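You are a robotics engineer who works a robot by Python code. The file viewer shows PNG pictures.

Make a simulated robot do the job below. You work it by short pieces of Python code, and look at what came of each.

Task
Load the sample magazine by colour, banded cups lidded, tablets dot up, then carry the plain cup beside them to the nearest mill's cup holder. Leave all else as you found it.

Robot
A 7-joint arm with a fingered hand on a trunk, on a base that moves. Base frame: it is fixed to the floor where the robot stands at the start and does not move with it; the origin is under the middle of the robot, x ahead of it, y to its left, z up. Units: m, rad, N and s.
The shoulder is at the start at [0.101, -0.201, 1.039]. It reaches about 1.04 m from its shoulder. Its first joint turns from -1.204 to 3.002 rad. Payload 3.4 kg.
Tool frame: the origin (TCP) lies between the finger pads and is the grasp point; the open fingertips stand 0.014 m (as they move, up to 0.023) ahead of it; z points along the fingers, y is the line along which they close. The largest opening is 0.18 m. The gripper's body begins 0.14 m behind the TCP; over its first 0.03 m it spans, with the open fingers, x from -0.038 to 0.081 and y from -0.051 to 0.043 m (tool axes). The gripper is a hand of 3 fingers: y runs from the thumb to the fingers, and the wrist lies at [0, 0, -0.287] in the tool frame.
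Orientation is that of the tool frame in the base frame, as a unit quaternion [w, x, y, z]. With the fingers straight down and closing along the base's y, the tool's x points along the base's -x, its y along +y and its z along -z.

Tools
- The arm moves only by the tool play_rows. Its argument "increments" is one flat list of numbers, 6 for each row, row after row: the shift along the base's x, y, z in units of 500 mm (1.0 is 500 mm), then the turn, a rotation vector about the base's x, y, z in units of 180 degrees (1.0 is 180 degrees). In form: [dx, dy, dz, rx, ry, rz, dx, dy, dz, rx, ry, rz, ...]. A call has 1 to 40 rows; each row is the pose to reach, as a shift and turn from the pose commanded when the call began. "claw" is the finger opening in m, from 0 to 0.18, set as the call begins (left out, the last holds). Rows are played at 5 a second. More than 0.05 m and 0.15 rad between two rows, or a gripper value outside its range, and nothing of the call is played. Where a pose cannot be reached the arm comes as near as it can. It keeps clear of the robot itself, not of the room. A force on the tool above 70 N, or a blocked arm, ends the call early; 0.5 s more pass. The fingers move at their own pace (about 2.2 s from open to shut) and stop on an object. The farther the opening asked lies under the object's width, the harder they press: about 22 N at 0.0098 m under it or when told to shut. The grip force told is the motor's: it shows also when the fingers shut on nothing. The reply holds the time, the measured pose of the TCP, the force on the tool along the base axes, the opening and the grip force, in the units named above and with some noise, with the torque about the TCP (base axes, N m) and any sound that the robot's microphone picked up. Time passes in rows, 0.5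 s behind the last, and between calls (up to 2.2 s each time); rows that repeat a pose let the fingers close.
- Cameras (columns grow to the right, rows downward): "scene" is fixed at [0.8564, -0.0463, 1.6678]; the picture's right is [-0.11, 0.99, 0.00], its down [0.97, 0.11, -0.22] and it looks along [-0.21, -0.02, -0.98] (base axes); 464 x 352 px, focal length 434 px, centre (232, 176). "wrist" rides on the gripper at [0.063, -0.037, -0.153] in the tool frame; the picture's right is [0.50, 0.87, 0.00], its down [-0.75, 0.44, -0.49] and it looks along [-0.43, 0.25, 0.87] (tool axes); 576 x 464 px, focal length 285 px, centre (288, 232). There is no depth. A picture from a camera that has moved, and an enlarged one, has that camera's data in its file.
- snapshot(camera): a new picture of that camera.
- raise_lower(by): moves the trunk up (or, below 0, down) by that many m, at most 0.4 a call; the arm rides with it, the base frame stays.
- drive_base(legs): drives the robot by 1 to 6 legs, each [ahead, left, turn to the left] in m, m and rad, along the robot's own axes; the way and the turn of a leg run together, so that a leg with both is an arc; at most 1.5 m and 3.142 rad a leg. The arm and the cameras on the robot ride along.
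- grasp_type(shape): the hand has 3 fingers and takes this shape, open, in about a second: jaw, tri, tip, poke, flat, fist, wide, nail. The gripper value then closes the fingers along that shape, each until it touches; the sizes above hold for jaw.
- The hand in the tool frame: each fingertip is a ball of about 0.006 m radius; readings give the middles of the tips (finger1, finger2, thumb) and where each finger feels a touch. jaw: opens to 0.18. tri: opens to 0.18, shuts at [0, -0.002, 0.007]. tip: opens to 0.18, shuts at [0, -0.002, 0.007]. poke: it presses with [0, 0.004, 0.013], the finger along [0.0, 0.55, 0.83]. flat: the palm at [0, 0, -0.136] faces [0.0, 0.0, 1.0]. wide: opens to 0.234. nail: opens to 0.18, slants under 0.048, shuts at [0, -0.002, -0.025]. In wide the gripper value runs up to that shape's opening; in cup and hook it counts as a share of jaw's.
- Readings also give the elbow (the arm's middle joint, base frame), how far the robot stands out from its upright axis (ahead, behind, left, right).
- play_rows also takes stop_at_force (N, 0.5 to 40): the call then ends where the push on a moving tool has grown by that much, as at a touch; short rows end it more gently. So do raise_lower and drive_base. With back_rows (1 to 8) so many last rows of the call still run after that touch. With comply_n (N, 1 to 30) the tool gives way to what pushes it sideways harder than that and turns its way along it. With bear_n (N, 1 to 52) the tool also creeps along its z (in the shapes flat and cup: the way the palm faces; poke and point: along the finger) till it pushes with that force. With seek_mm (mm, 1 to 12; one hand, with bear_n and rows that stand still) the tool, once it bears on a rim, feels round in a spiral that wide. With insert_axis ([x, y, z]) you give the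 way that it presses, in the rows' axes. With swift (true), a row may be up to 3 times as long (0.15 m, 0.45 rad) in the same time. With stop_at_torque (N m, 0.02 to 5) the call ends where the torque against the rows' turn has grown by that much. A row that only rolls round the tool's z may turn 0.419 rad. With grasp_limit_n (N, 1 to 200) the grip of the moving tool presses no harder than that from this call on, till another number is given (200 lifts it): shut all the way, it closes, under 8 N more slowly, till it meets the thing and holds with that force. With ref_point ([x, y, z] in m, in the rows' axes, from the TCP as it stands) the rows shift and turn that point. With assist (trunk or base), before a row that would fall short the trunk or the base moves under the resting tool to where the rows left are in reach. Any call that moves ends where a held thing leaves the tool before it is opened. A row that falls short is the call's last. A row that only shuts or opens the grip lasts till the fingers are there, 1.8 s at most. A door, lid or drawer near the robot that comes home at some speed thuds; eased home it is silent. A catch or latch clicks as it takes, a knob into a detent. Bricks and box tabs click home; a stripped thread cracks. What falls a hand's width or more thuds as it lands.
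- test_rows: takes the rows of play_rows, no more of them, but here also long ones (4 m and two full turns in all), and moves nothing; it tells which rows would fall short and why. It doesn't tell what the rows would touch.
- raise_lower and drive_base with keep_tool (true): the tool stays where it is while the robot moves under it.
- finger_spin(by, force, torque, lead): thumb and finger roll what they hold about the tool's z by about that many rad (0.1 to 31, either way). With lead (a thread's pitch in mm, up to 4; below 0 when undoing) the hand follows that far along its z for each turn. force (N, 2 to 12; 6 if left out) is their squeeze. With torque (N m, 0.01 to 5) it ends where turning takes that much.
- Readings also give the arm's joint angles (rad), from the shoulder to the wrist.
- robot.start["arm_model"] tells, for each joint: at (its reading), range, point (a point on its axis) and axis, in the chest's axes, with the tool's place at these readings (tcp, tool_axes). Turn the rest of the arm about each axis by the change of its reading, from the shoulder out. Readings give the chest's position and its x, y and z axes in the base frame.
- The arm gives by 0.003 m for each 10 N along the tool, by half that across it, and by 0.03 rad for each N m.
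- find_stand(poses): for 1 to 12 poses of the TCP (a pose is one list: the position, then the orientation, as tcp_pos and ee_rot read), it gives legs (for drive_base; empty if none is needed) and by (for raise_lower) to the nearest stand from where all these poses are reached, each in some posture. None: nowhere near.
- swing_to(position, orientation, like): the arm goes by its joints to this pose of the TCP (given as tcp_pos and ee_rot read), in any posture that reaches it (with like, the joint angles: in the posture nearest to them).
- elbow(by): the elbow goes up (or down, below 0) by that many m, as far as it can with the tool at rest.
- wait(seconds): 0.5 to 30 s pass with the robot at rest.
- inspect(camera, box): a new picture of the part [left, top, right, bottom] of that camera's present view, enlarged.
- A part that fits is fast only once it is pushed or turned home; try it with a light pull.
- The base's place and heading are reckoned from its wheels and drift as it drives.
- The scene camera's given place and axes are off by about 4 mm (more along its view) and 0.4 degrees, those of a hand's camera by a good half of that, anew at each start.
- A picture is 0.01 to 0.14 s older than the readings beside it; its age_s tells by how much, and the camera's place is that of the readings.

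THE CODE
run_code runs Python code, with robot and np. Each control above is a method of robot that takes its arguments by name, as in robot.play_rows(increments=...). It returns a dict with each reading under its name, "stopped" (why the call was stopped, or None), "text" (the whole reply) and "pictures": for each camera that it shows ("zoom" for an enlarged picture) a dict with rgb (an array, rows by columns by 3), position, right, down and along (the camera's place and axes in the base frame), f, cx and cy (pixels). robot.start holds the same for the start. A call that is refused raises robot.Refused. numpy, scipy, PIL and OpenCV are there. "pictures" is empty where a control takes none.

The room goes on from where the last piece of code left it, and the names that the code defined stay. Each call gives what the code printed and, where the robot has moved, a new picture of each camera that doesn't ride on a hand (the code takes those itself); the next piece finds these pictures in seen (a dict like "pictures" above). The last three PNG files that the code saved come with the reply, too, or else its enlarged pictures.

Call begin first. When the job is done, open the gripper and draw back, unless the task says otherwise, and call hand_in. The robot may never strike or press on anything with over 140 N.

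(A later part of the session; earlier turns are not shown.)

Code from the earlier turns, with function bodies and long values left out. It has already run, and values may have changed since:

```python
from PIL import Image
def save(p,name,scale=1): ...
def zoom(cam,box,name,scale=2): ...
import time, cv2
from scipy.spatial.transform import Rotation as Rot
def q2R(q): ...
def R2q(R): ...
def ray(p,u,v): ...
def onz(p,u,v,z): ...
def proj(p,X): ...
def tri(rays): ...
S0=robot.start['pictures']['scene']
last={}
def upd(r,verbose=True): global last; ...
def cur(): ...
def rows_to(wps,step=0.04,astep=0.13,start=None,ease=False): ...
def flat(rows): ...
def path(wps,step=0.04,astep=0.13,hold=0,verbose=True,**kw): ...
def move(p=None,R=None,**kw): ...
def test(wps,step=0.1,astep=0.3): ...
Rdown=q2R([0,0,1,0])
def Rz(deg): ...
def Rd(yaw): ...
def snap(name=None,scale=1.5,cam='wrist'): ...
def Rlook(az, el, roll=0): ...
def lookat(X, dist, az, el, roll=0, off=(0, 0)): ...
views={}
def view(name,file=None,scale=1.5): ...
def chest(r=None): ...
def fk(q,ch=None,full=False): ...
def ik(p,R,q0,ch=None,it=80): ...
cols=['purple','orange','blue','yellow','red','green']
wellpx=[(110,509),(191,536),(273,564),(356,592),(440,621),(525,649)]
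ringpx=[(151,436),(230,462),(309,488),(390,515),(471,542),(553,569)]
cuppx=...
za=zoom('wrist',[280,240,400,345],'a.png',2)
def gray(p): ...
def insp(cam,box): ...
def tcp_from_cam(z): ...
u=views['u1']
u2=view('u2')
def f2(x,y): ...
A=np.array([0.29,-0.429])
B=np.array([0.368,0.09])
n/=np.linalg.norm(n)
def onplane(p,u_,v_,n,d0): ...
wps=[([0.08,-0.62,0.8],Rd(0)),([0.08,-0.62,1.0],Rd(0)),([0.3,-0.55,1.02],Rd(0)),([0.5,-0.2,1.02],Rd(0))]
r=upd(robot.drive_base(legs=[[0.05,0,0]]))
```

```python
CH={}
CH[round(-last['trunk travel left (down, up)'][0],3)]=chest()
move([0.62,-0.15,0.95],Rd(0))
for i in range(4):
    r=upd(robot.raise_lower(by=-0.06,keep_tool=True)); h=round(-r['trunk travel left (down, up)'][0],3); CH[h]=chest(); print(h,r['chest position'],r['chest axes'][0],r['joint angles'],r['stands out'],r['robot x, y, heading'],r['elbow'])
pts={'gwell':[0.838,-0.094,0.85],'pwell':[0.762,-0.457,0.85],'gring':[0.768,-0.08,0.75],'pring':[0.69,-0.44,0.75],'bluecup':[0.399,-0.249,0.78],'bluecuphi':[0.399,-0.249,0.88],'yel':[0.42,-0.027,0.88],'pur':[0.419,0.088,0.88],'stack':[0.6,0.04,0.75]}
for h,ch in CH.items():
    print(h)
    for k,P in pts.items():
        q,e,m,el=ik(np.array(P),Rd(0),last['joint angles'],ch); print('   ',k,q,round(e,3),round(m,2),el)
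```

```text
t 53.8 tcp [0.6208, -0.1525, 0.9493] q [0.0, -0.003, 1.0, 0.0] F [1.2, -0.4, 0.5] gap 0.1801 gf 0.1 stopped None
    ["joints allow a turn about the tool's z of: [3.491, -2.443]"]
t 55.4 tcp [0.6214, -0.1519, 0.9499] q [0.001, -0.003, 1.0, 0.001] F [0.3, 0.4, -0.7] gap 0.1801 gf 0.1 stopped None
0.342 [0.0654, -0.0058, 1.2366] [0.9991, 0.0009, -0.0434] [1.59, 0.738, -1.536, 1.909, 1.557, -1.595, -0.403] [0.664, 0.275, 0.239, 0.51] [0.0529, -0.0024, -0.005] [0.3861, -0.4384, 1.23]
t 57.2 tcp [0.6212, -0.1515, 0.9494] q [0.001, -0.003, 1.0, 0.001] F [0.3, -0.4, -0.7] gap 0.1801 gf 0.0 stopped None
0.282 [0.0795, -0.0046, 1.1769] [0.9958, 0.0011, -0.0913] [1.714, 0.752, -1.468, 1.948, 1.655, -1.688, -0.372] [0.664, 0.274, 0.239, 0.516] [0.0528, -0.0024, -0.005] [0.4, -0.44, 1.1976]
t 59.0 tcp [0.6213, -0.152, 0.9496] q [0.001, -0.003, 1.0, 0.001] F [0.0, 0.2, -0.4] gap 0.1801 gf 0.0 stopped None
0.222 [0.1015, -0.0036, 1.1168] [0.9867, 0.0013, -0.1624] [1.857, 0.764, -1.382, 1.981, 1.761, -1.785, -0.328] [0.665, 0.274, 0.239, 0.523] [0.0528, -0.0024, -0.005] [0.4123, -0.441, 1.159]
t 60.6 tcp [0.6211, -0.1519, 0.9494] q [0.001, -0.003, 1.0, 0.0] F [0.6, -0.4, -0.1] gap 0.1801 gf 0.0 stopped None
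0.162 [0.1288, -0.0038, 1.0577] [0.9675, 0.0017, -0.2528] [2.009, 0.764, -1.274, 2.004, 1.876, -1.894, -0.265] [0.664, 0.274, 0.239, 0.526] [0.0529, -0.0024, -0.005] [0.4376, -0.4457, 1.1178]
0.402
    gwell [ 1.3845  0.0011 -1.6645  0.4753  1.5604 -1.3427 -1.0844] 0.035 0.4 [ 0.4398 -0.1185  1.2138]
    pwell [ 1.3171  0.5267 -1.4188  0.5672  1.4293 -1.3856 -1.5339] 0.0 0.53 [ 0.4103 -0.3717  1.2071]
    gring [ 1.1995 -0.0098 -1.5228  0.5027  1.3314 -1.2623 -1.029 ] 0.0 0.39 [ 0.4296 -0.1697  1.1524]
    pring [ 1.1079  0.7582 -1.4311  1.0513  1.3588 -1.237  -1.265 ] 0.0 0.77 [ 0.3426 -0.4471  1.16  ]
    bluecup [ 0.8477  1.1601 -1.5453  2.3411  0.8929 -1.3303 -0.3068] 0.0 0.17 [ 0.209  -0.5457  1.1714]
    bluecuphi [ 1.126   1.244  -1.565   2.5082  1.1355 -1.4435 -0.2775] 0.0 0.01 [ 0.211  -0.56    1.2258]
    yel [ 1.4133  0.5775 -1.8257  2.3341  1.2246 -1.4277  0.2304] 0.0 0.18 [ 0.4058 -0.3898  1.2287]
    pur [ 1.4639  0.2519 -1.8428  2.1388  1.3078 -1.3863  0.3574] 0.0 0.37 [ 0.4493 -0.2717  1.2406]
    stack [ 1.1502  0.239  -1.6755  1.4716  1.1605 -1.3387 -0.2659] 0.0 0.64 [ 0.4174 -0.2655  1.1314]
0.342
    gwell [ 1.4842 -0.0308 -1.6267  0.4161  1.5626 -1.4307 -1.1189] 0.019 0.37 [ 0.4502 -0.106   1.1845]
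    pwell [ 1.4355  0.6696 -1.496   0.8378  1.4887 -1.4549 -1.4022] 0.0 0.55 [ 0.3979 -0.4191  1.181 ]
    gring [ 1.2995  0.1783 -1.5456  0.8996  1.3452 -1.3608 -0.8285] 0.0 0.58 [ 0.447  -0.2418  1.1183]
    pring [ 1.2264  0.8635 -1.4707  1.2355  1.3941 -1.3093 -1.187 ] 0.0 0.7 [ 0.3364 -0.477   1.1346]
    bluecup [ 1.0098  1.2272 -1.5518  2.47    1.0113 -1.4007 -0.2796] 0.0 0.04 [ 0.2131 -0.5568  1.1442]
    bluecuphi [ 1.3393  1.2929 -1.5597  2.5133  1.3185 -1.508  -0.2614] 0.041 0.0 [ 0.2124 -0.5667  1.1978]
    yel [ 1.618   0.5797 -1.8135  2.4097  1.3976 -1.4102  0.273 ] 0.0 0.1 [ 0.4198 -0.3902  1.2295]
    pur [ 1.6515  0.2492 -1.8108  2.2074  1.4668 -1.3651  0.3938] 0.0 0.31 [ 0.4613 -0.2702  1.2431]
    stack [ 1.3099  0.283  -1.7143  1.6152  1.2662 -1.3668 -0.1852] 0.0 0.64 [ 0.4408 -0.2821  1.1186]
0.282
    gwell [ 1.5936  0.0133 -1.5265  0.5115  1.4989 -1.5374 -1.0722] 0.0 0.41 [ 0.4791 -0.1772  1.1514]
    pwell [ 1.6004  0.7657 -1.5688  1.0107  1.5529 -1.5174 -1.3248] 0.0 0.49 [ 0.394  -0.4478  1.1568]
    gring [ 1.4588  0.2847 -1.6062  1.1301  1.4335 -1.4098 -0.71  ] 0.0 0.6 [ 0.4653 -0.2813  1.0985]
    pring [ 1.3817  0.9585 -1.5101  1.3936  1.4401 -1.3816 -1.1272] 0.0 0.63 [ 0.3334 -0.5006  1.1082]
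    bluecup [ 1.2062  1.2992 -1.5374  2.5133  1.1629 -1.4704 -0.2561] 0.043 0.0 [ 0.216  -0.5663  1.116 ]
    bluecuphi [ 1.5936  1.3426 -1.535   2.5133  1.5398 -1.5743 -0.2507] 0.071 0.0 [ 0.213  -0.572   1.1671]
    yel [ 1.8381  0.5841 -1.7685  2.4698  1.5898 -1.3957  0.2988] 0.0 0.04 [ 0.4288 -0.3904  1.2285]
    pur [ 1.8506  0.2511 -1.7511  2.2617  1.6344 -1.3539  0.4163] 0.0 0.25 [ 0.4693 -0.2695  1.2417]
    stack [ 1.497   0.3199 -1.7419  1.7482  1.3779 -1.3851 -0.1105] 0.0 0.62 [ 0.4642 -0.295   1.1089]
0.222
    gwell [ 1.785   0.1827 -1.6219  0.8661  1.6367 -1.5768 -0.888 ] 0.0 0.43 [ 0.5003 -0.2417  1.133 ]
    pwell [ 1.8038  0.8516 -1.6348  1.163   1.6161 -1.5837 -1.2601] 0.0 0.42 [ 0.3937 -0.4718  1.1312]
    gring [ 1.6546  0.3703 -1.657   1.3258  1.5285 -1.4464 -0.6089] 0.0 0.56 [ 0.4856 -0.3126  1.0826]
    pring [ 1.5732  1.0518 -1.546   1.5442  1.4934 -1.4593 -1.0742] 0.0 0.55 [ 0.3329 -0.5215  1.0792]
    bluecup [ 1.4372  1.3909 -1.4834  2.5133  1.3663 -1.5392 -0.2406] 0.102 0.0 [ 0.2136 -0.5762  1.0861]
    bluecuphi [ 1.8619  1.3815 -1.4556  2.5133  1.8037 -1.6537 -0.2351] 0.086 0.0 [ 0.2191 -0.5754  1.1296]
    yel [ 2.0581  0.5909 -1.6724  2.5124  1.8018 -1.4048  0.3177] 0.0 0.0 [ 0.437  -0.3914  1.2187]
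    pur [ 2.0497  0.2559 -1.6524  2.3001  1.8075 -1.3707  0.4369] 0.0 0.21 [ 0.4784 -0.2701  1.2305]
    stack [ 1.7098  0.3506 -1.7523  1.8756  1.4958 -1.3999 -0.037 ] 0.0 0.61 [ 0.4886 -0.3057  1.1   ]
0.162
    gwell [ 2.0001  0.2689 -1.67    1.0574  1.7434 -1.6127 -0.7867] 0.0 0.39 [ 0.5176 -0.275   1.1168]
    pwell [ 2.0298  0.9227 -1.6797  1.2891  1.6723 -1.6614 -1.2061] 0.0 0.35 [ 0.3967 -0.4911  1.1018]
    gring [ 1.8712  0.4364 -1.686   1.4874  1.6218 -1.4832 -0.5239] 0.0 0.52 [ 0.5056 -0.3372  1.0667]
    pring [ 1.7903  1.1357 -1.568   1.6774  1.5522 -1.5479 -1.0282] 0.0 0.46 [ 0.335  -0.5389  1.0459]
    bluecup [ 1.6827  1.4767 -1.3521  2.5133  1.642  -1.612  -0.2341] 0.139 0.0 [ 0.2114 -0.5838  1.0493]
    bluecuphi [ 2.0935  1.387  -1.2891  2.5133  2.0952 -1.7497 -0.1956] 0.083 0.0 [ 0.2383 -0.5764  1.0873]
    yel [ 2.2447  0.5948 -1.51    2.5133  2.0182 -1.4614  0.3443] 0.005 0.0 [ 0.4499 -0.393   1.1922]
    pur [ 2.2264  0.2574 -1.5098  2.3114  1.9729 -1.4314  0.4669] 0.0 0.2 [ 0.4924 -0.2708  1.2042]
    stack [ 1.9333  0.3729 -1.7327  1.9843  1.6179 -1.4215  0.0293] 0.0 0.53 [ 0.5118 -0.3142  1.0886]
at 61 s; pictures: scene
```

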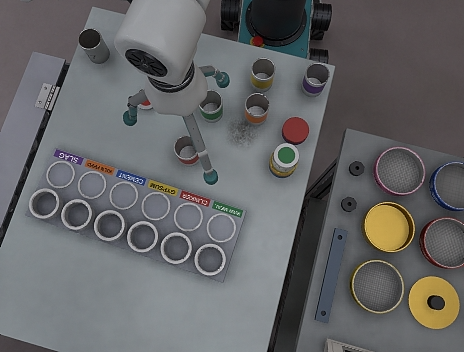

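```python
def trunk(h,keep=True):
    d=h+last['trunk travel left (down, up)'][0]
    if abs(d)>0.008: upd(robot.raise_lower(by=float(d),keep_tool=keep),False)
trunk(0.25)
FE={}
for c,a,b in zip(cols,wellpx,ringpx):
    FE['well_'+c]=np.r_[onz(S0,a[0]/2.5,a[1]/2.5,0.768),0.031]
    FE['ring_'+c]=np.r_[onz(S0,b[0]/2.5,b[1]/2.5,0.743),0.031]
for c,a in cuppx.items(): FE['cup_'+c]=np.r_[onz(S0,a[0]/2.5,a[1]/2.5,0.796),0.023]
FE['dot_red']=np.r_[onz(S0,366/2.5,246/2.5,0.74),0.017]
X,_=tri([ray(S0,286,156),ray(za,467/2,722/2)]);print(X)
FE['dot_green']=np.r_[X,0.017]
FE['lid_red']=np.r_[onz(S0,739/2.5,325/2.5,0.755),0.028]
def zoom_at(X,r,w=None,cam='wrist',margin=1.5):
    w=w or snap(cam=cam)
    H,W=w['rgb'].shape[:2]
    X=np.array(X[:3]);d=(X-w['position'])@w['along']
    if d<0.03: return None
    uv=proj(w,X)
    a=np.linspace(0,2*np.pi,16);P=proj(w,X+r*np.stack([np.cos(a),np.sin(a),0*a],1))
    lo,hi=P.min(0),P.max(0)
    if lo[0]<2 or lo[1]<2 or hi[0]>W-2 or hi[1]>H-2: return None
    hw=max((hi-lo)[0]*margin/2,(hi-lo)[1]*margin/2*W/H,W/12);hh=hw*H/W
    cx=np.clip(uv[0],hw,W-hw);cy=np.clip(uv[1],hh,H-hh)
    return insp(cam,[cx-hw,cy-hh,cx+hw,cy+hh])
CAL=[]
def calview(P,R,keys=None):
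    move(P,R,verbose=False); upd(robot.wait(seconds=1.0))
    w=view('c%d'%len(CAL)); zs={}
    for k,f in FE.items():
        if keys and k not in keys: continue
        z=zoom_at(f,f[3],w)
        if z is not None: zs[k]=z
    CAL.append(dict(w=w,z=zs,r=dict(last))); print(len(zs))
t0=time.time()
calview([0.62,-0.15,0.92],Rd(0))
calview([0.68,-0.33,0.9],Rd(-30))
calview([0.66,-0.2,0.95],Rd(-110))
calview([0.60,-0.1,0.92],Rd(80))
print(time.time()-t0)
ims=[c['w']['rgb'] for c in CAL]
Image.fromarray(np.vstack([np.hstack(ims[:2]),np.hstack(ims[2:4])])).save('a.png')
```

```text
[0.6145 0.0366 0.8068]
t 65.2 tcp [0.6205, -0.1528, 0.9226] q [0.0, 0.002, 1.0, 0.0] F [0.9, 0.2, -0.4] gap 0.1801 gf 0.1 stopped None
15
t 67.7 tcp [0.6789, -0.3303, 0.9014] q [-0.001, 0.259, 0.966, -0.001] F [-0.7, 0.3, -0.3] gap 0.1801 gf 0.0 stopped None
13
t 71.4 tcp [0.6608, -0.2012, 0.9475] q [0.001, 0.819, 0.574, 0.0] F [-1.0, -0.4, -1.0] gap 0.1801 gf 0.0 stopped None
17
t 76.5 tcp [0.6226, -0.1377, 0.9333] q [0.001, 0.953, -0.302, -0.005] F [0.1, -0.3, -0.3] gap 0.1801 gf 0.1 stopped None
10
75.29144811630249
at 77 s; pictures: scene, a.png
```

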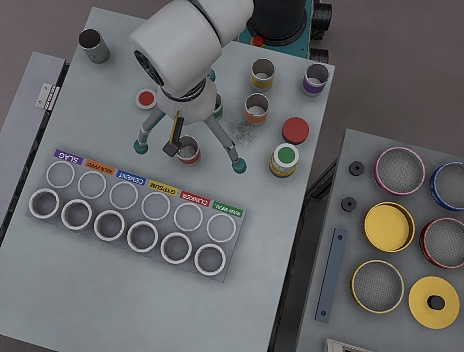

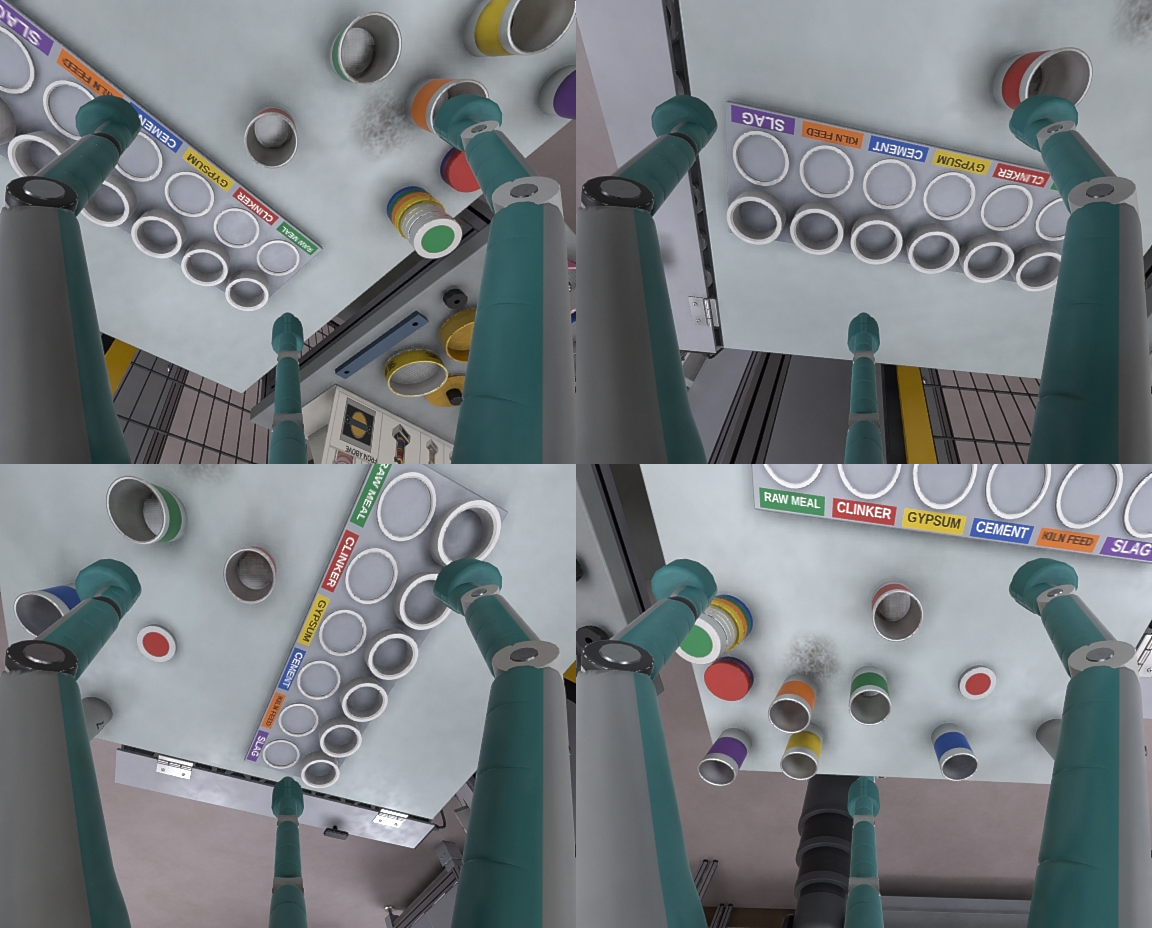

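```python
def curyaw():
    p,R=cur(); M=(R*Rdown.inv()).as_matrix(); y=np.degrees(np.arctan2(M[1,0],M[0,0]))
    guess=-np.degrees(last['joint angles'][6])-35
    return y+360*np.round((guess-y)/360)
def yawpath(wl):
    p,_=cur(); y=curyaw(); wps=[]
    for P,yaw in wl:
        P=np.array(P,float) if P is not None else p; yaw=y if yaw is None else yaw
        n=max(1,int(np.ceil(abs(yaw-y)/100)))
        for i in range(1,n+1): wps.append((p+(P-p)*i/n,Rd(y+(yaw-y)*i/n)))
        p,y=P,yaw
    return wps
def gos(wl,check=True,**kw):
    wps=yawpath(wl)
    if check:
        t=test(wps,step=0.06,astep=0.2)
        if not t.startswith('every row'): raise Exception(t)
    return path(wps,**kw)
def go(P=None,yaw=None,**kw): return gos([(P,yaw)],**kw)
print(curyaw(),last['joint angles'])
def calview(P,yaw,keys=None):
    go(P,yaw,verbose=False); upd(robot.wait(seconds=1.0))
    w=view('c%d'%len(CAL)); zs={}
    for k,f in FE.items():
        if keys and k not in keys: continue
        z=zoom_at(f,f[3],w)
        if z is not None: zs[k]=z
    CAL.append(dict(w=w,z=zs,r=dict(last))); print(len(zs))
calview([0.62,-0.03,0.92],-150)
calview([0.76,-0.25,0.88],-60)
calview([0.72,-0.3,0.92],40)
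calview([0.55,-0.05,0.93],50)
ims=[c['w']['rgb'] for c in CAL[4:]]
Image.fromarray(np.vstack([np.hstack(ims[:2]),np.hstack(ims[2:4])])).save('a.png')
```

```text
-215.16745538115475 [2.595, 0.309, -2.55, 1.894, 2.4, -0.932, 3.03]
t 79.8 tcp [0.6183, -0.0299, 0.9183] q [0.001, 0.966, 0.258, -0.001] F [-0.5, -0.3, 0.5] gap 0.1801 gf 0.0 stopped None
22
t 84.0 tcp [0.7616, -0.2507, 0.8806] q [-0.003, 0.499, 0.867, -0.001] F [1.0, -0.1, -0.3] gap 0.1801 gf 0.0 stopped None
12
t 88.4 tcp [0.7215, -0.2991, 0.92] q [-0.001, -0.343, 0.939, 0.002] F [-1.4, 0.2, 0.4] gap 0.1801 gf 0.1 stopped None
16
t 92.3 tcp [0.5519, -0.0488, 0.9281] q [0.001, -0.424, 0.906, 0.0] F [0.0, -1.4, -0.3] gap 0.1801 gf 0.1 stopped None
8
at 92 s; pictures: scene, a.png
```

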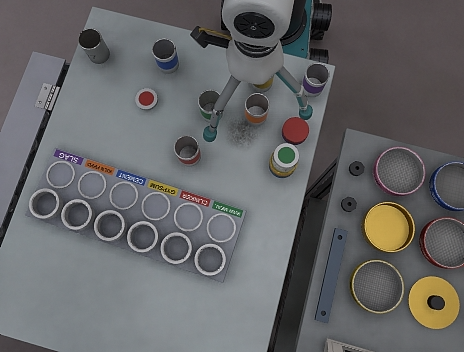

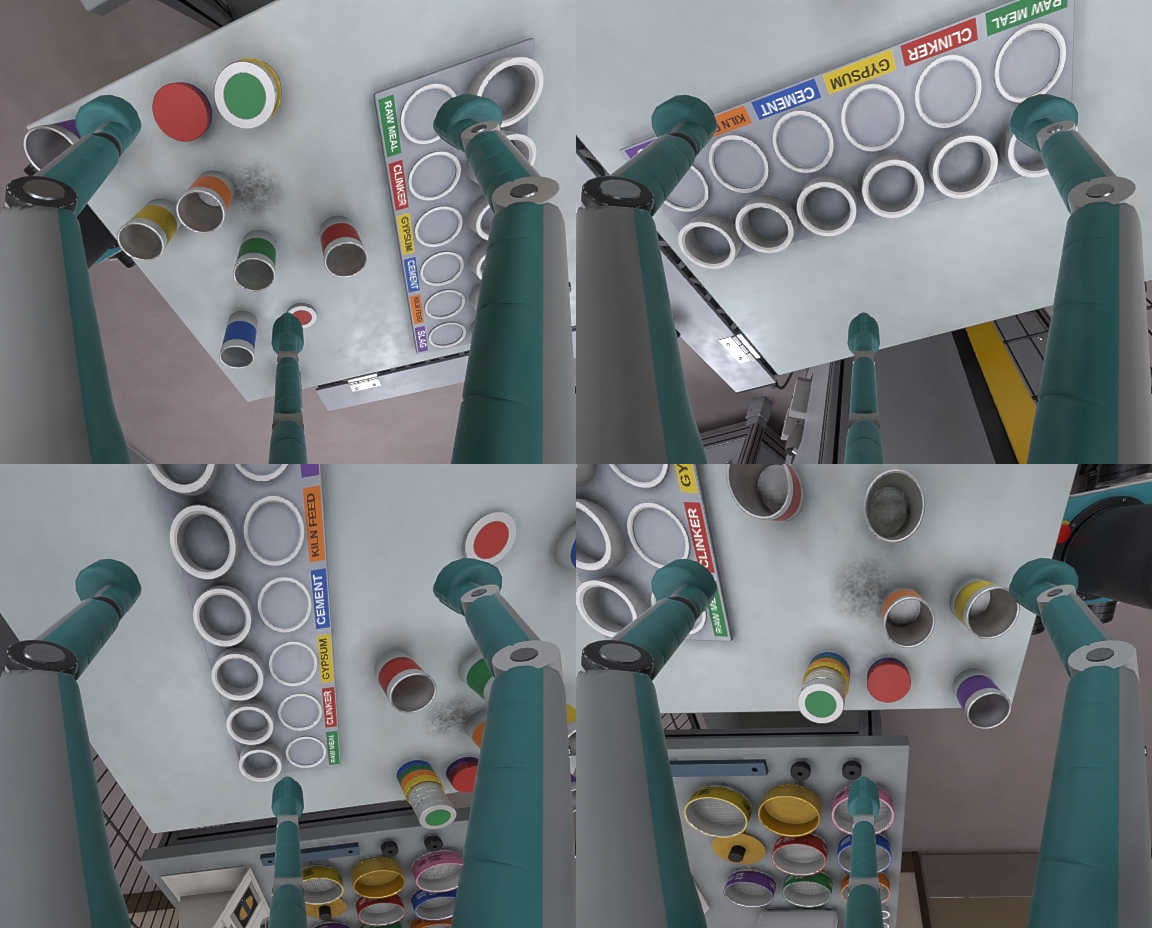

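```python
from scipy import ndimage as ndi
from scipy.optimize import least_squares
def chan(p,kind):
    im=p['rgb'].astype(np.float32)
    if kind=='white': return im.min(2)
    if kind=='sat': return (im.max(2)-im.min(2))/(im.max(2)+20)*200
    if kind=='lum': return im.mean(2)
    return im@np.array(kind,np.float32)
def samp(img,uv): return ndi.map_coordinates(img,[uv[...,1]-0.5,uv[...,0]-0.5],order=1,mode='nearest')
def pj(p,X):
    d=X-p['position'];a=d@p['along']
    return np.stack([p['cx']+p['f']*(d@p['right'])/a,p['cy']+p['f']*(d@p['down'])/a],-1)
def unpj(p,uv,z):
    d=p['along']+np.outer((uv[:,0]-p['cx'])/p['f'],p['right'])+np.outer((uv[:,1]-p['cy'])/p['f'],p['down'])
    return p['position']+d*((z-p['position'][2])/d[:,2])[:,None]
def fitcirc(P,r=None,c0=None):
    c0=P.mean(0)[:2] if c0 is None else np.array(c0[:2])
    if r is None:
        s=least_squares(lambda x:(np.linalg.norm(P[:,:2]-x[:2],axis=1)-x[2])*1000,np.r_[c0,np.linalg.norm(P[:,:2]-c0,axis=1).mean()],loss='cauchy',f_scale=0.12); return s.x,s.fun
    s=least_squares(lambda x:(np.linalg.norm(P[:,:2]-x[:2],axis=1)-r)*1000,c0,loss='cauchy',f_scale=0.12); return np.r_[s.x,r],s.fun
def findcirc(p,X,r,kind='white',sign=-1,srch=0.008,dr=0.002,ridge=False,arc=None,win=0.0007,thr=4,cap=25):
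    img=ndi.gaussian_filter(chan(p,kind),0.7)
    res=0.0002; ext=r+dr+srch+0.002; g=np.arange(-ext,ext,res)
    GX,GY=np.meshgrid(g,g,indexing='ij')
    O=samp(img,pj(p,np.stack([X[0]+GX,X[1]+GY,X[2]+0*GX],-1)))
    a=np.linspace(0,2*np.pi,72,endpoint=False) if arc is None else np.radians(np.linspace(arc[0],arc[1],60))
    ca,sa=np.cos(a),np.sin(a)
    Os=ndi.gaussian_filter(O,1.5)
    n=int(srch/res);c=len(g)//2;best=(-1e9,)
    def sh(rr,i):
        ix=c+int(round(rr*ca[i]/res));iy=c+int(round(rr*sa[i]/res)); return Os[ix-n:ix+n+1,iy-n:iy+n+1]
    for rr in np.arange(r-dr,r+dr+1e-9,0.0003):
        S=np.zeros((2*n+1,2*n+1))
        for i in range(len(a)):
            v=(sh(rr,i)-0.5*(sh(rr+0.001,i)+sh(rr-0.001,i))) if ridge else (sign*(sh(rr+0.0005,i)-sh(rr-0.0005,i)) if sign else np.abs(sh(rr+0.0005,i)-sh(rr-0.0005,i)))
            S+=np.clip(v,-cap,cap)
        k=np.unravel_index(S.argmax(),S.shape)
        if S[k]>best[0]: best=(S[k],X[0]+g[c+k[0]-n],X[1]+g[c+k[1]-n],rr)
    cc=np.array(best[1:])
    a=np.linspace(0,2*np.pi,120,endpoint=False) if arc is None else np.radians(np.linspace(arc[0],arc[1],90))
    for it in range(2):
        rs=cc[2]+np.arange(-win-0.001,win+0.001,0.00005)
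        W=np.stack([cc[0]+np.outer(np.cos(a),rs),cc[1]+np.outer(np.sin(a),rs),np.full((len(a),len(rs)),X[2])],-1)
        UV=pj(p,W);I=samp(img,UV)
        if ridge: G=-ndi.gaussian_filter1d(I,7,axis=1,order=2)*150
        else:
            G=ndi.gaussian_filter1d(I,3,axis=1,order=1)*12; G=sign*G if sign else np.abs(G)
        G[:,:20]=-1e3;G[:,-20:]=-1e3
        k=G.argmax(1);ii=np.arange(len(a));H_,W_=img.shape
        uv=UV[ii,k]
        ok=(G[ii,k]>thr)&(k>20)&(k<len(rs)-21)&(uv[:,0]>1)&(uv[:,1]>1)&(uv[:,0]<W_-1)&(uv[:,1]<H_-1)
        if ok.sum()<12: return None
        uv=uv[ok];P=W[ii,k][ok]
        cc,e=fitcirc(P,r=(r if dr==0 else None),c0=cc)
    good=np.abs(e)<0.3
    return dict(c=np.r_[cc[:2],X[2]],r=cc[2],uv=uv[good],frac=good.sum()/len(a),rms=float(np.sqrt((e[good]**2).mean())) if good.any() else 9)
def drawc(im,p,X,r,col=(255,0,0),s=1,dots=True):
    a=np.linspace(0,2*np.pi,90 if dots else 200);uv=pj(p,np.stack([X[0]+r*np.cos(a),X[1]+r*np.sin(a),X[2]+0*a],1))*s
    for u_,v_ in uv:
        if abs(u_)<5000 and abs(v_)<5000: cv2.circle(im,(int((u_-0.5)*16),int((v_-0.5)*16)),10,col,-1,cv2.LINE_AA,4)
def big(p,s=2): return cv2.resize(p['rgb'].astype(np.uint8),None,fx=s,fy=s,interpolation=cv2.INTER_CUBIC)
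def detect(k,p,f,**kw):
    if k.startswith(('well','ring')): return findcirc(p,f[:3],f[3],'white',-1,**kw)
    if k.startswith('cup'): return findcirc(p,f[:3],f[3],'white',ridge=True,**kw)
    return findcirc(p,f[:3],f[3],'sat',-1,**kw)
t0=time.time()
for i,c in enumerate(CAL):
    c['d']={}
    for k,z in c['z'].items():
        d=detect(k,z,FE[k])
        if d and d['frac']>0.6: c['d'][k]=d
for k in FE:
    print(k,[(i,np.round((c['d'][k]['c']-FE[k][:3])[:2]*1000,1).tolist(),round(c['d'][k]['r']*1000,1),round(c['d'][k]['frac'],2)) for i,c in enumerate(CAL) if k in c['d']])
print(time.time()-t0)
tiles=[]
for i,k in [(1,'well_blue'),(1,'ring_blue'),(0,'cup_red'),(4,'dot_green'),(4,'lid_red'),(7,'cup_green')]:
    z=CAL[i]['z'][k];im=z['rgb'].copy();d=CAL[i]['d'].get(k)
    if d: drawc(im,z,d['c'],d['r'])
    tiles.append(im)
Image.fromarray(np.vstack([np.hstack(tiles[:3]),np.hstack(tiles[3:])])).save('a.png')
```

```text
well_purple [(1, [-7.3, -0.6], np.float64(30.5), np.float64(0.92)), (2, [-6.1, 8.2], np.float64(30.6), np.float64(0.93)), (5, [-2.8, 6.7], np.float64(30.3), np.float64(0.84))]
ring_purple [(1, [-0.9, -0.7], np.float64(30.3), np.float64(1.0)), (2, [-1.1, 4.4], np.float64(30.3), np.float64(0.99)), (4, [-0.1, 8.6], np.float64(30.3), np.float64(0.94))]
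well_orange [(1, [-7.6, -3.1], np.float64(30.5), np.float64(0.99)), (2, [-6.5, 5.9], np.float64(30.6), np.float64(0.98)), (5, [-3.2, 4.4], np.float64(30.4), np.float64(0.88)), (6, [-2.1, -6.1], np.float64(30.6), np.float64(0.98))]
ring_orange [(0, [-2.0, -0.7], np.float64(30.3), np.float64(0.71)), (1, [-1.2, -2.5], np.float64(30.2), np.float64(0.99)), (2, [-1.4, 2.6], np.float64(30.2), np.float64(0.99)), (4, [-0.4, 6.7], np.float64(30.3), np.float64(0.98)), (5, [1.0, 2.2], np.float64(30.3), np.float64(0.97)), (6, [2.1, -4.9], np.float64(30.2), np.float64(1.0))]
well_blue [(1, [-8.5, -5.8], np.float64(30.5), np.float64(0.98)), (2, [-7.3, 3.6], np.float64(30.6), np.float64(0.98)), (5, [-4.3, 2.1], np.float64(30.5), np.float64(0.98)), (6, [-3.1, -8.6], np.float64(30.6), np.float64(0.95))]
ring_blue [(0, [-2.1, -1.6], np.float64(30.4), np.float64(0.63)), (1, [-1.3, -3.7], np.float64(30.2), np.float64(1.0)), (2, [-1.6, 1.5], np.float64(30.2), np.float64(1.0)), (4, [-0.5, 5.5], np.float64(30.3), np.float64(0.99)), (5, [0.8, 1.3], np.float64(30.3), np.float64(1.0)), (6, [1.8, -6.0], np.float64(30.2), np.float64(1.0))]
well_yellow [(0, [-10.4, -3.1], np.float64(30.6), np.float64(0.99)), (1, [-9.2, -8.6], np.float64(30.5), np.float64(0.98)), (2, [-7.9, 1.1], np.float64(30.6), np.float64(0.98)), (5, [-5.0, -0.6], np.float64(30.5), np.float64(0.91)), (6, [-3.9, -11.1], np.float64(30.6), np.float64(0.96))]
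ring_yellow [(0, [-2.7, -3.6], np.float64(30.3), np.float64(1.0)), (1, [-2.0, -6.1], np.float64(30.2), np.float64(1.0)), (2, [-2.2, -0.6], np.float64(30.2), np.float64(1.0)), (4, [-1.2, 3.3], np.float64(30.2), np.float64(1.0)), (5, [0.1, -0.8], np.float64(30.2), np.float64(1.0)), (6, [1.1, -8.2], np.float64(30.2), np.float64(1.0))]
well_red [(0, [-11.5, -5.7], np.float64(30.6), np.float64(0.98)), (1, [-10.4, -11.6], np.float64(30.5), np.float64(0.98)), (2, [-9.1, -1.5], np.float64(30.6), np.float64(0.73)), (5, [-6.3, -3.5], np.float64(30.4), np.float64(0.98))]
ring_red [(0, [-3.1, -4.9], np.float64(30.3), np.float64(1.0)), (1, [-2.4, -7.7], np.float64(30.2), np.float64(1.0)), (2, [-2.7, -2.0], np.float64(30.2), np.float64(1.0)), (4, [-1.6, 1.9], np.float64(30.2), np.float64(1.0)), (5, [-0.5, -2.3], np.float64(30.2), np.float64(1.0)), (6, [0.5, -9.6], np.float64(30.2), np.float64(0.99)), (7, [-1.7, -3.3], np.float64(30.4), np.float64(0.82))]
well_green [(0, [-11.6, -8.2], np.float64(30.6), np.float64(1.0)), (2, [-9.2, -4.0], np.float64(30.5), np.float64(0.79)), (4, [-8.3, 3.4], np.float64(30.5), np.float64(0.75))]
ring_green [(0, [-3.3, -6.3], np.float64(30.3), np.float64(1.0)), (2, [-3.0, -3.5], np.float64(30.2), np.float64(1.0)), (4, [-1.9, 0.4], np.float64(30.2), np.float64(0.77)), (5, [-0.8, -3.8], np.float64(30.2), np.float64(0.89))]
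cup_purple [(3, [6.3, -2.3], np.float64(24.1), np.float64(0.88)), (7, [6.4, -5.0], np.float64(24.1), np.float64(0.83))]
cup_yellow [(3, [7.0, -3.1], np.float64(24.1), np.float64(0.83)), (4, [6.0, -1.8], np.float64(24.2), np.float64(0.82)), (7, [6.8, -5.2], np.float64(24.3), np.float64(0.7))]
cup_orange [(3, [6.0, -2.2], np.float64(24.3), np.float64(0.78)), (4, [5.2, -0.9], np.float64(24.3), np.float64(0.72)), (7, [5.6, -4.2], np.float64(24.4), np.float64(0.72))]
cup_green [(0, [3.1, -4.5], np.float64(24.4), np.float64(0.72)), (2, [2.7, -2.7], np.float64(24.3), np.float64(0.72)), (3, [4.6, -2.6], np.float64(24.3), np.float64(0.74)), (4, [3.4, -1.6], np.float64(24.5), np.float64(0.73)), (7, [3.9, -4.4], np.float64(24.6), np.float64(0.68))]
cup_red [(0, [2.3, -4.7], np.float64(24.6), np.float64(0.68)), (2, [2.3, -2.9], np.float64(24.6), np.float64(0.65)), (3, [4.6, -2.8], np.float64(24.6), np.float64(0.67)), (4, [3.5, -1.1], np.float64(24.5), np.float64(0.68)), (6, [4.7, -7.2], np.float64(24.0), np.float64(0.82))]
cup_blue [(2, [4.3, -0.5], np.float64(24.1), np.float64(0.63)), (3, [6.6, -0.3], np.float64(24.0), np.float64(0.88)), (4, [4.9, 0.9], np.float64(24.0), np.float64(0.9))]
cup_plain []
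dot_red [(2, [3.4, 0.4], np.float64(17.0), np.float64(1.0)), (3, [6.9, 0.3], np.float64(17.0), np.float64(1.0)), (4, [4.6, 5.4], np.float64(17.0), np.float64(0.68)), (6, [7.9, -8.7], np.float64(16.9), np.float64(1.0))]
dot_green [(0, [1.4, -1.8], np.float64(17.5), np.float64(1.0)), (3, [0.9, 0.2], np.float64(17.6), np.float64(0.69)), (4, [0.4, -1.3], np.float64(17.5), np.float64(1.0)), (6, [1.2, -3.5], np.float64(17.4), np.float64(1.0)), (7, [2.3, -1.9], np.float64(17.5), np.float64(1.0))]
lid_red [(3, [4.7, -8.6], np.float64(28.4), np.float64(0.85)), (4, [2.6, -2.7], np.float64(28.3), np.float64(1.0)), (7, [-0.3, -10.2], np.float64(28.3), np.float64(0.92))]
12.465266942977905
at 92 s; pictures: a.png
```

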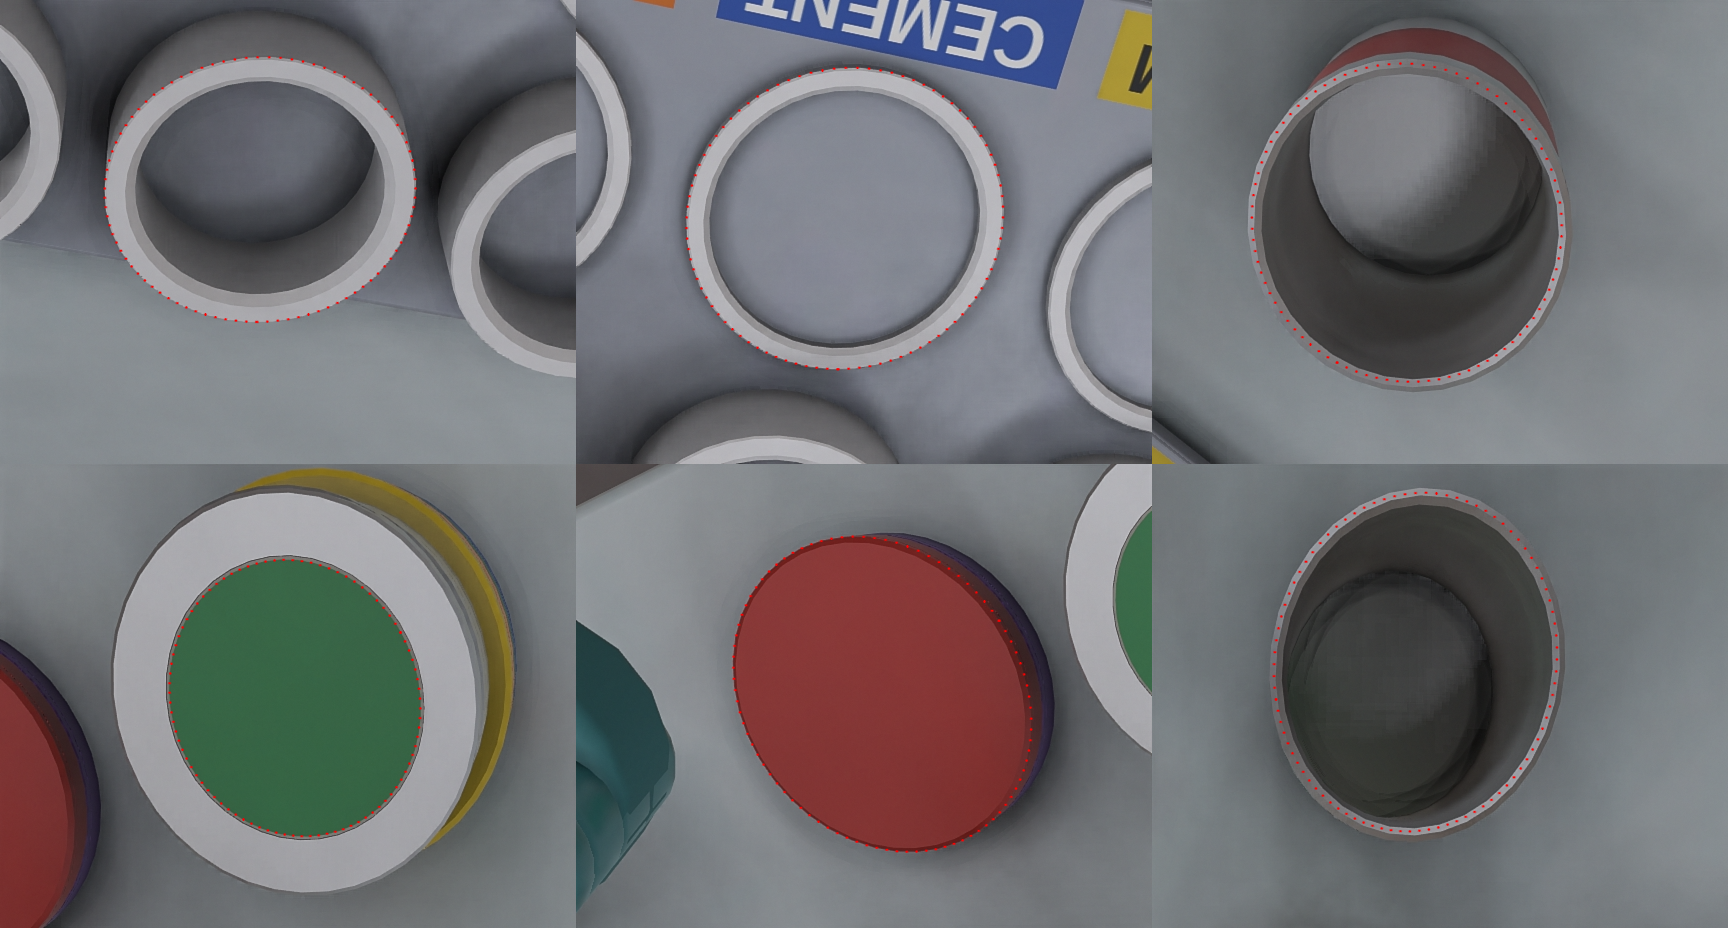

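```python
sw=snap(cam='scene'); SC=dict(w=sw,z={},d={})
for k,f in FE.items():
    if k=='lid_red': continue
    z=zoom_at(f,f[3],sw,cam='scene'); SC['z'][k]=z
    d=detect(k,z,f if not k.startswith('cup') else np.r_[f[:3],0.024])
    if d and d['frac']>0.6: SC['d'][k]=d
print(SC['d'].keys())
def adj(p,x,y=None):
    # x: offset in the camera frame (t,rot); y: offset in the base frame (t,rot)
    q=dict(p);C=np.stack([p['right'],p['down'],p['along']],1)
    U,_,Vt=np.linalg.svd(C);C=U@Vt
    pos=p['position']+C@x[:3];C=C@Rot.from_rotvec(x[3:6]).as_matrix()
    if y is not None: pos=pos+y[:3];C=Rot.from_rotvec(y[3:6]).as_matrix()@C
    q.update(position=pos,right=C[:,0],down=C[:,1],along=C[:,2]);return q
keys=[k for k in FE if k not in('lid_red','cup_plain')]
grp=lambda k:k.split('_')[0] if not k.startswith('dot') else k
G=['well','ring','cup','dot_red','dot_green']
nv=len(CAL)
def unpack(x):
    m=x[:6];sc=x[6:12];v=x[12:12+6*nv].reshape(nv,6);o=12+6*nv
    xy=x[o:o+2*len(keys)].reshape(-1,2);o+=2*len(keys);zr=x[o:].reshape(-1,2)
    F={k:np.r_[xy[i],zr[G.index(grp(k))]] for i,k in enumerate(keys)}
    return m,sc,v,F
def res(x,split=False):
    m,sc,v,F=unpack(x);out=[];names=[]
    for i,c in enumerate(CAL+[SC]):
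        for k,d in c['d'].items():
            if k not in F: continue
            p=adj(c['z'][k],m,v[i]) if i<nv else adj(c['z'][k],sc)
            P=unpj(p,d['uv'][::4],F[k][2]);out.append((np.linalg.norm(P[:,:2]-F[k][:2],axis=1)-F[k][3])/(0.0006 if k.startswith('cup') else 0.0002));names.append((i,k))
    if split: return names,out
    out+=[m/np.r_[[0.003]*3,[0.005]*3],sc/np.r_[[0.008]*3,[0.012]*3],(v/np.r_[[0.001]*3,[0.001]*3]).ravel(),[(F['dot_red'][3]-F['dot_green'][3])/0.00003]]
    return np.concatenate(out)
x0=np.r_[np.zeros(12+6*nv),np.concatenate([FE[k][:2] for k in keys]),0.768,0.0305,0.743,0.0302,0.796,0.024,0.74,0.017,0.807,0.017]
t0=time.time();s=least_squares(res,x0,x_scale=0.001,loss='soft_l1',max_nfev=25);print(time.time()-t0,s.cost,len(s.fun))
MOUNT,SCOFF,VOFF,F=unpack(s.x)
print(MOUNT,SCOFF);print(VOFF*1000)
for k in F: print(k,F[k])
n_,o_=res(s.x,True);print([(n,round(float(np.sqrt((o**2).mean())),1)) for n,o in zip(n_,o_) if np.sqrt((o**2).mean())>0.8])
cov=np.linalg.inv(s.jac.T@s.jac);print(np.sqrt(np.diag(cov))[:6]*1000,np.sqrt(np.diag(cov))[-14:]*1000)
```

```text
dict_keys(['well_purple', 'ring_purple', 'well_orange', 'ring_orange', 'well_blue', 'ring_blue', 'well_yellow', 'ring_yellow', 'well_red', 'ring_red', 'well_green', 'ring_green', 'cup_purple', 'cup_orange', 'cup_red', 'cup_blue', 'cup_plain', 'dot_red', 'dot_green'])
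26.044195652008057 235.31030514154597 2874
[ 0.      0.0013 -0.0003 -0.      0.0028 -0.0003] [ 0.0021  0.0011  0.0107 -0.0001 -0.0061 -0.0024]
[[ 0.0287 -0.0917 -0.0888 -0.0115 -0.0939  1.685 ]
 [-0.0807  0.4825  0.3939 -0.2643  1.1951  1.4472]
 [ 0.3984  0.4501  0.6124 -0.1041  0.5209  0.1312]
 [ 0.2047  0.0923 -0.4687 -0.1664  0.8873 -0.285 ]
 [ 0.0564 -0.6356  0.1547  0.9647  0.934   0.4577]
 [-0.9562 -1.6632 -0.5332 -0.023   0.8517 -0.4934]
 [-0.1516  1.4273  0.2903  1.3483  1.4164 -1.308 ]
 [ 0.285  -0.3172 -0.2424  0.5886  1.3768 -0.8576]]
well_purple [ 0.7624 -0.4574  0.7568  0.0318]
ring_purple [ 0.6941 -0.4433  0.7383  0.0308]
well_orange [ 0.7773 -0.3852  0.7568  0.0318]
ring_orange [ 0.7089 -0.3711  0.7383  0.0308]
well_blue [ 0.7922 -0.313   0.7568  0.0318]
ring_blue [ 0.7238 -0.2989  0.7383  0.0308]
well_yellow [ 0.8071 -0.2408  0.7568  0.0318]
ring_yellow [ 0.7387 -0.2267  0.7383  0.0308]
well_red [ 0.8219 -0.1686  0.7568  0.0318]
ring_red [ 0.7536 -0.1545  0.7383  0.0308]
well_green [ 0.8368 -0.0964  0.7568  0.0318]
ring_green [ 0.7685 -0.0823  0.7383  0.0308]
cup_purple [0.4242 0.085  0.7963 0.0244]
cup_yellow [ 0.4254 -0.0315  0.7963  0.0244]
cup_orange [ 0.5081 -0.036   0.7963  0.0244]
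cup_green [ 0.5115 -0.1357  0.7963  0.0244]
cup_red [ 0.6177 -0.1721  0.7963  0.0244]
cup_blue [ 0.404  -0.2513  0.7963  0.0244]
dot_red [ 0.497  -0.2872  0.7333  0.0174]
dot_green [0.6152 0.0337 0.8107 0.0174]
[((5, 'well_purple'), 1.3), ((5, 'well_orange'), 1.1)]
[0.467  1.5722 2.656  0.5429 1.498  2.532 ] [0.8022 0.7663 0.7118 0.8764 3.3311 0.1251 3.3592 0.1208 3.2761 0.1011 3.3684 0.0704 3.2551 0.0702]
at 92 s; pictures: 275_zoom.png, 276_zoom.png, 277_zoom.png
```

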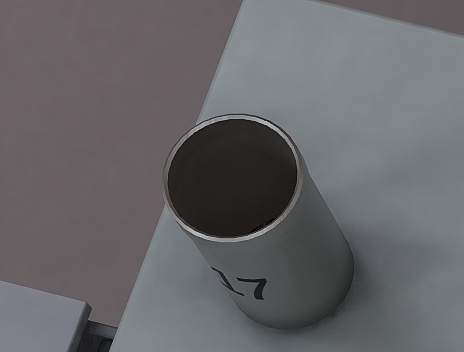

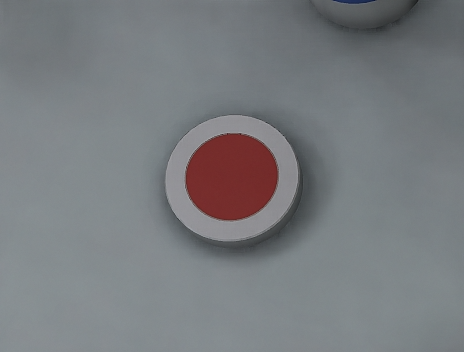

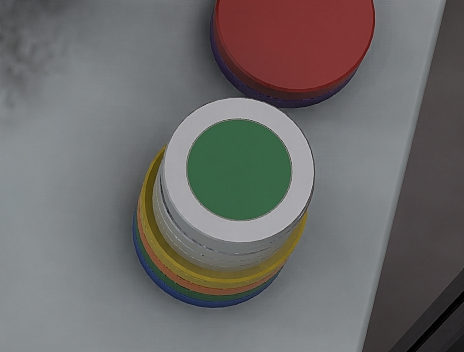

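```python
go([0.62,-0.33,0.9],-30)
tiles=[];tiles2=[]
for sh in ('jaw','tip','nail'):
    upd(robot.grasp_type(shape=sh),False)
    for g in (0.07,0.045):
        r=move(claw=g,hold=8,verbose=False); print(sh,g,r['finger_gap'],r['fingertips'])
        tiles.append(snap()['rgb']); 
        sw=snap(cam='scene');uv=proj(adj(sw,SCOFF),np.array([0.62,-0.33,0.95]))
        tiles2.append(insp('scene',[max(0,uv[0]-66),max(0,uv[1]-50),max(0,uv[0]-66)+132,max(0,uv[1]-50)+100])['rgb'])
Image.fromarray(np.vstack([np.hstack(tiles[0::2]),np.hstack(tiles[1::2])])).save('a.png')
Image.fromarray(np.vstack([np.hstack(tiles2[0::2]),np.hstack(tiles2[1::2])])).save('b.png')
```

```text
t 95.3 tcp [0.6165, -0.3309, 0.9015] q [0.0, 0.262, 0.965, -0.002] F [-0.1, -0.5, -0.4] gap 0.1801 gf 0.1 stopped None
    ["joints allow a turn about the tool's z of: [3.316, -2.793]"]
jaw 0.07 0.0696 [[0.0343, 0.0213, 0.0072], [-0.0359, 0.0205, 0.0073], [0.0004, -0.0411, 0.0071]]
jaw 0.045 0.0454 [[0.025, 0.0144, 0.0074], [-0.0252, 0.0143, 0.0072], [-0.0001, -0.0289, 0.0069]]
tip 0.07 0.0694 [[0.0344, 0.0215, 0.0061], [-0.0359, 0.0203, 0.0075], [0.0, -0.0407, 0.0064]]
tip 0.045 0.0452 [[0.0254, 0.0153, 0.0066], [-0.0253, 0.0145, 0.007], [-0.0005, -0.0284, 0.0069]]
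nail 0.07 0.0706 [[0.0363, 0.02, 0.005], [-0.0358, 0.0205, 0.0058], [-0.0003, -0.0414, 0.0045]]
nail 0.045 0.0448 [[0.0255, 0.0151, -0.024], [-0.0244, 0.014, -0.0249], [-0.0002, -0.0284, -0.0251]]
at 117 s; pictures: scene, a.png, b.png
```

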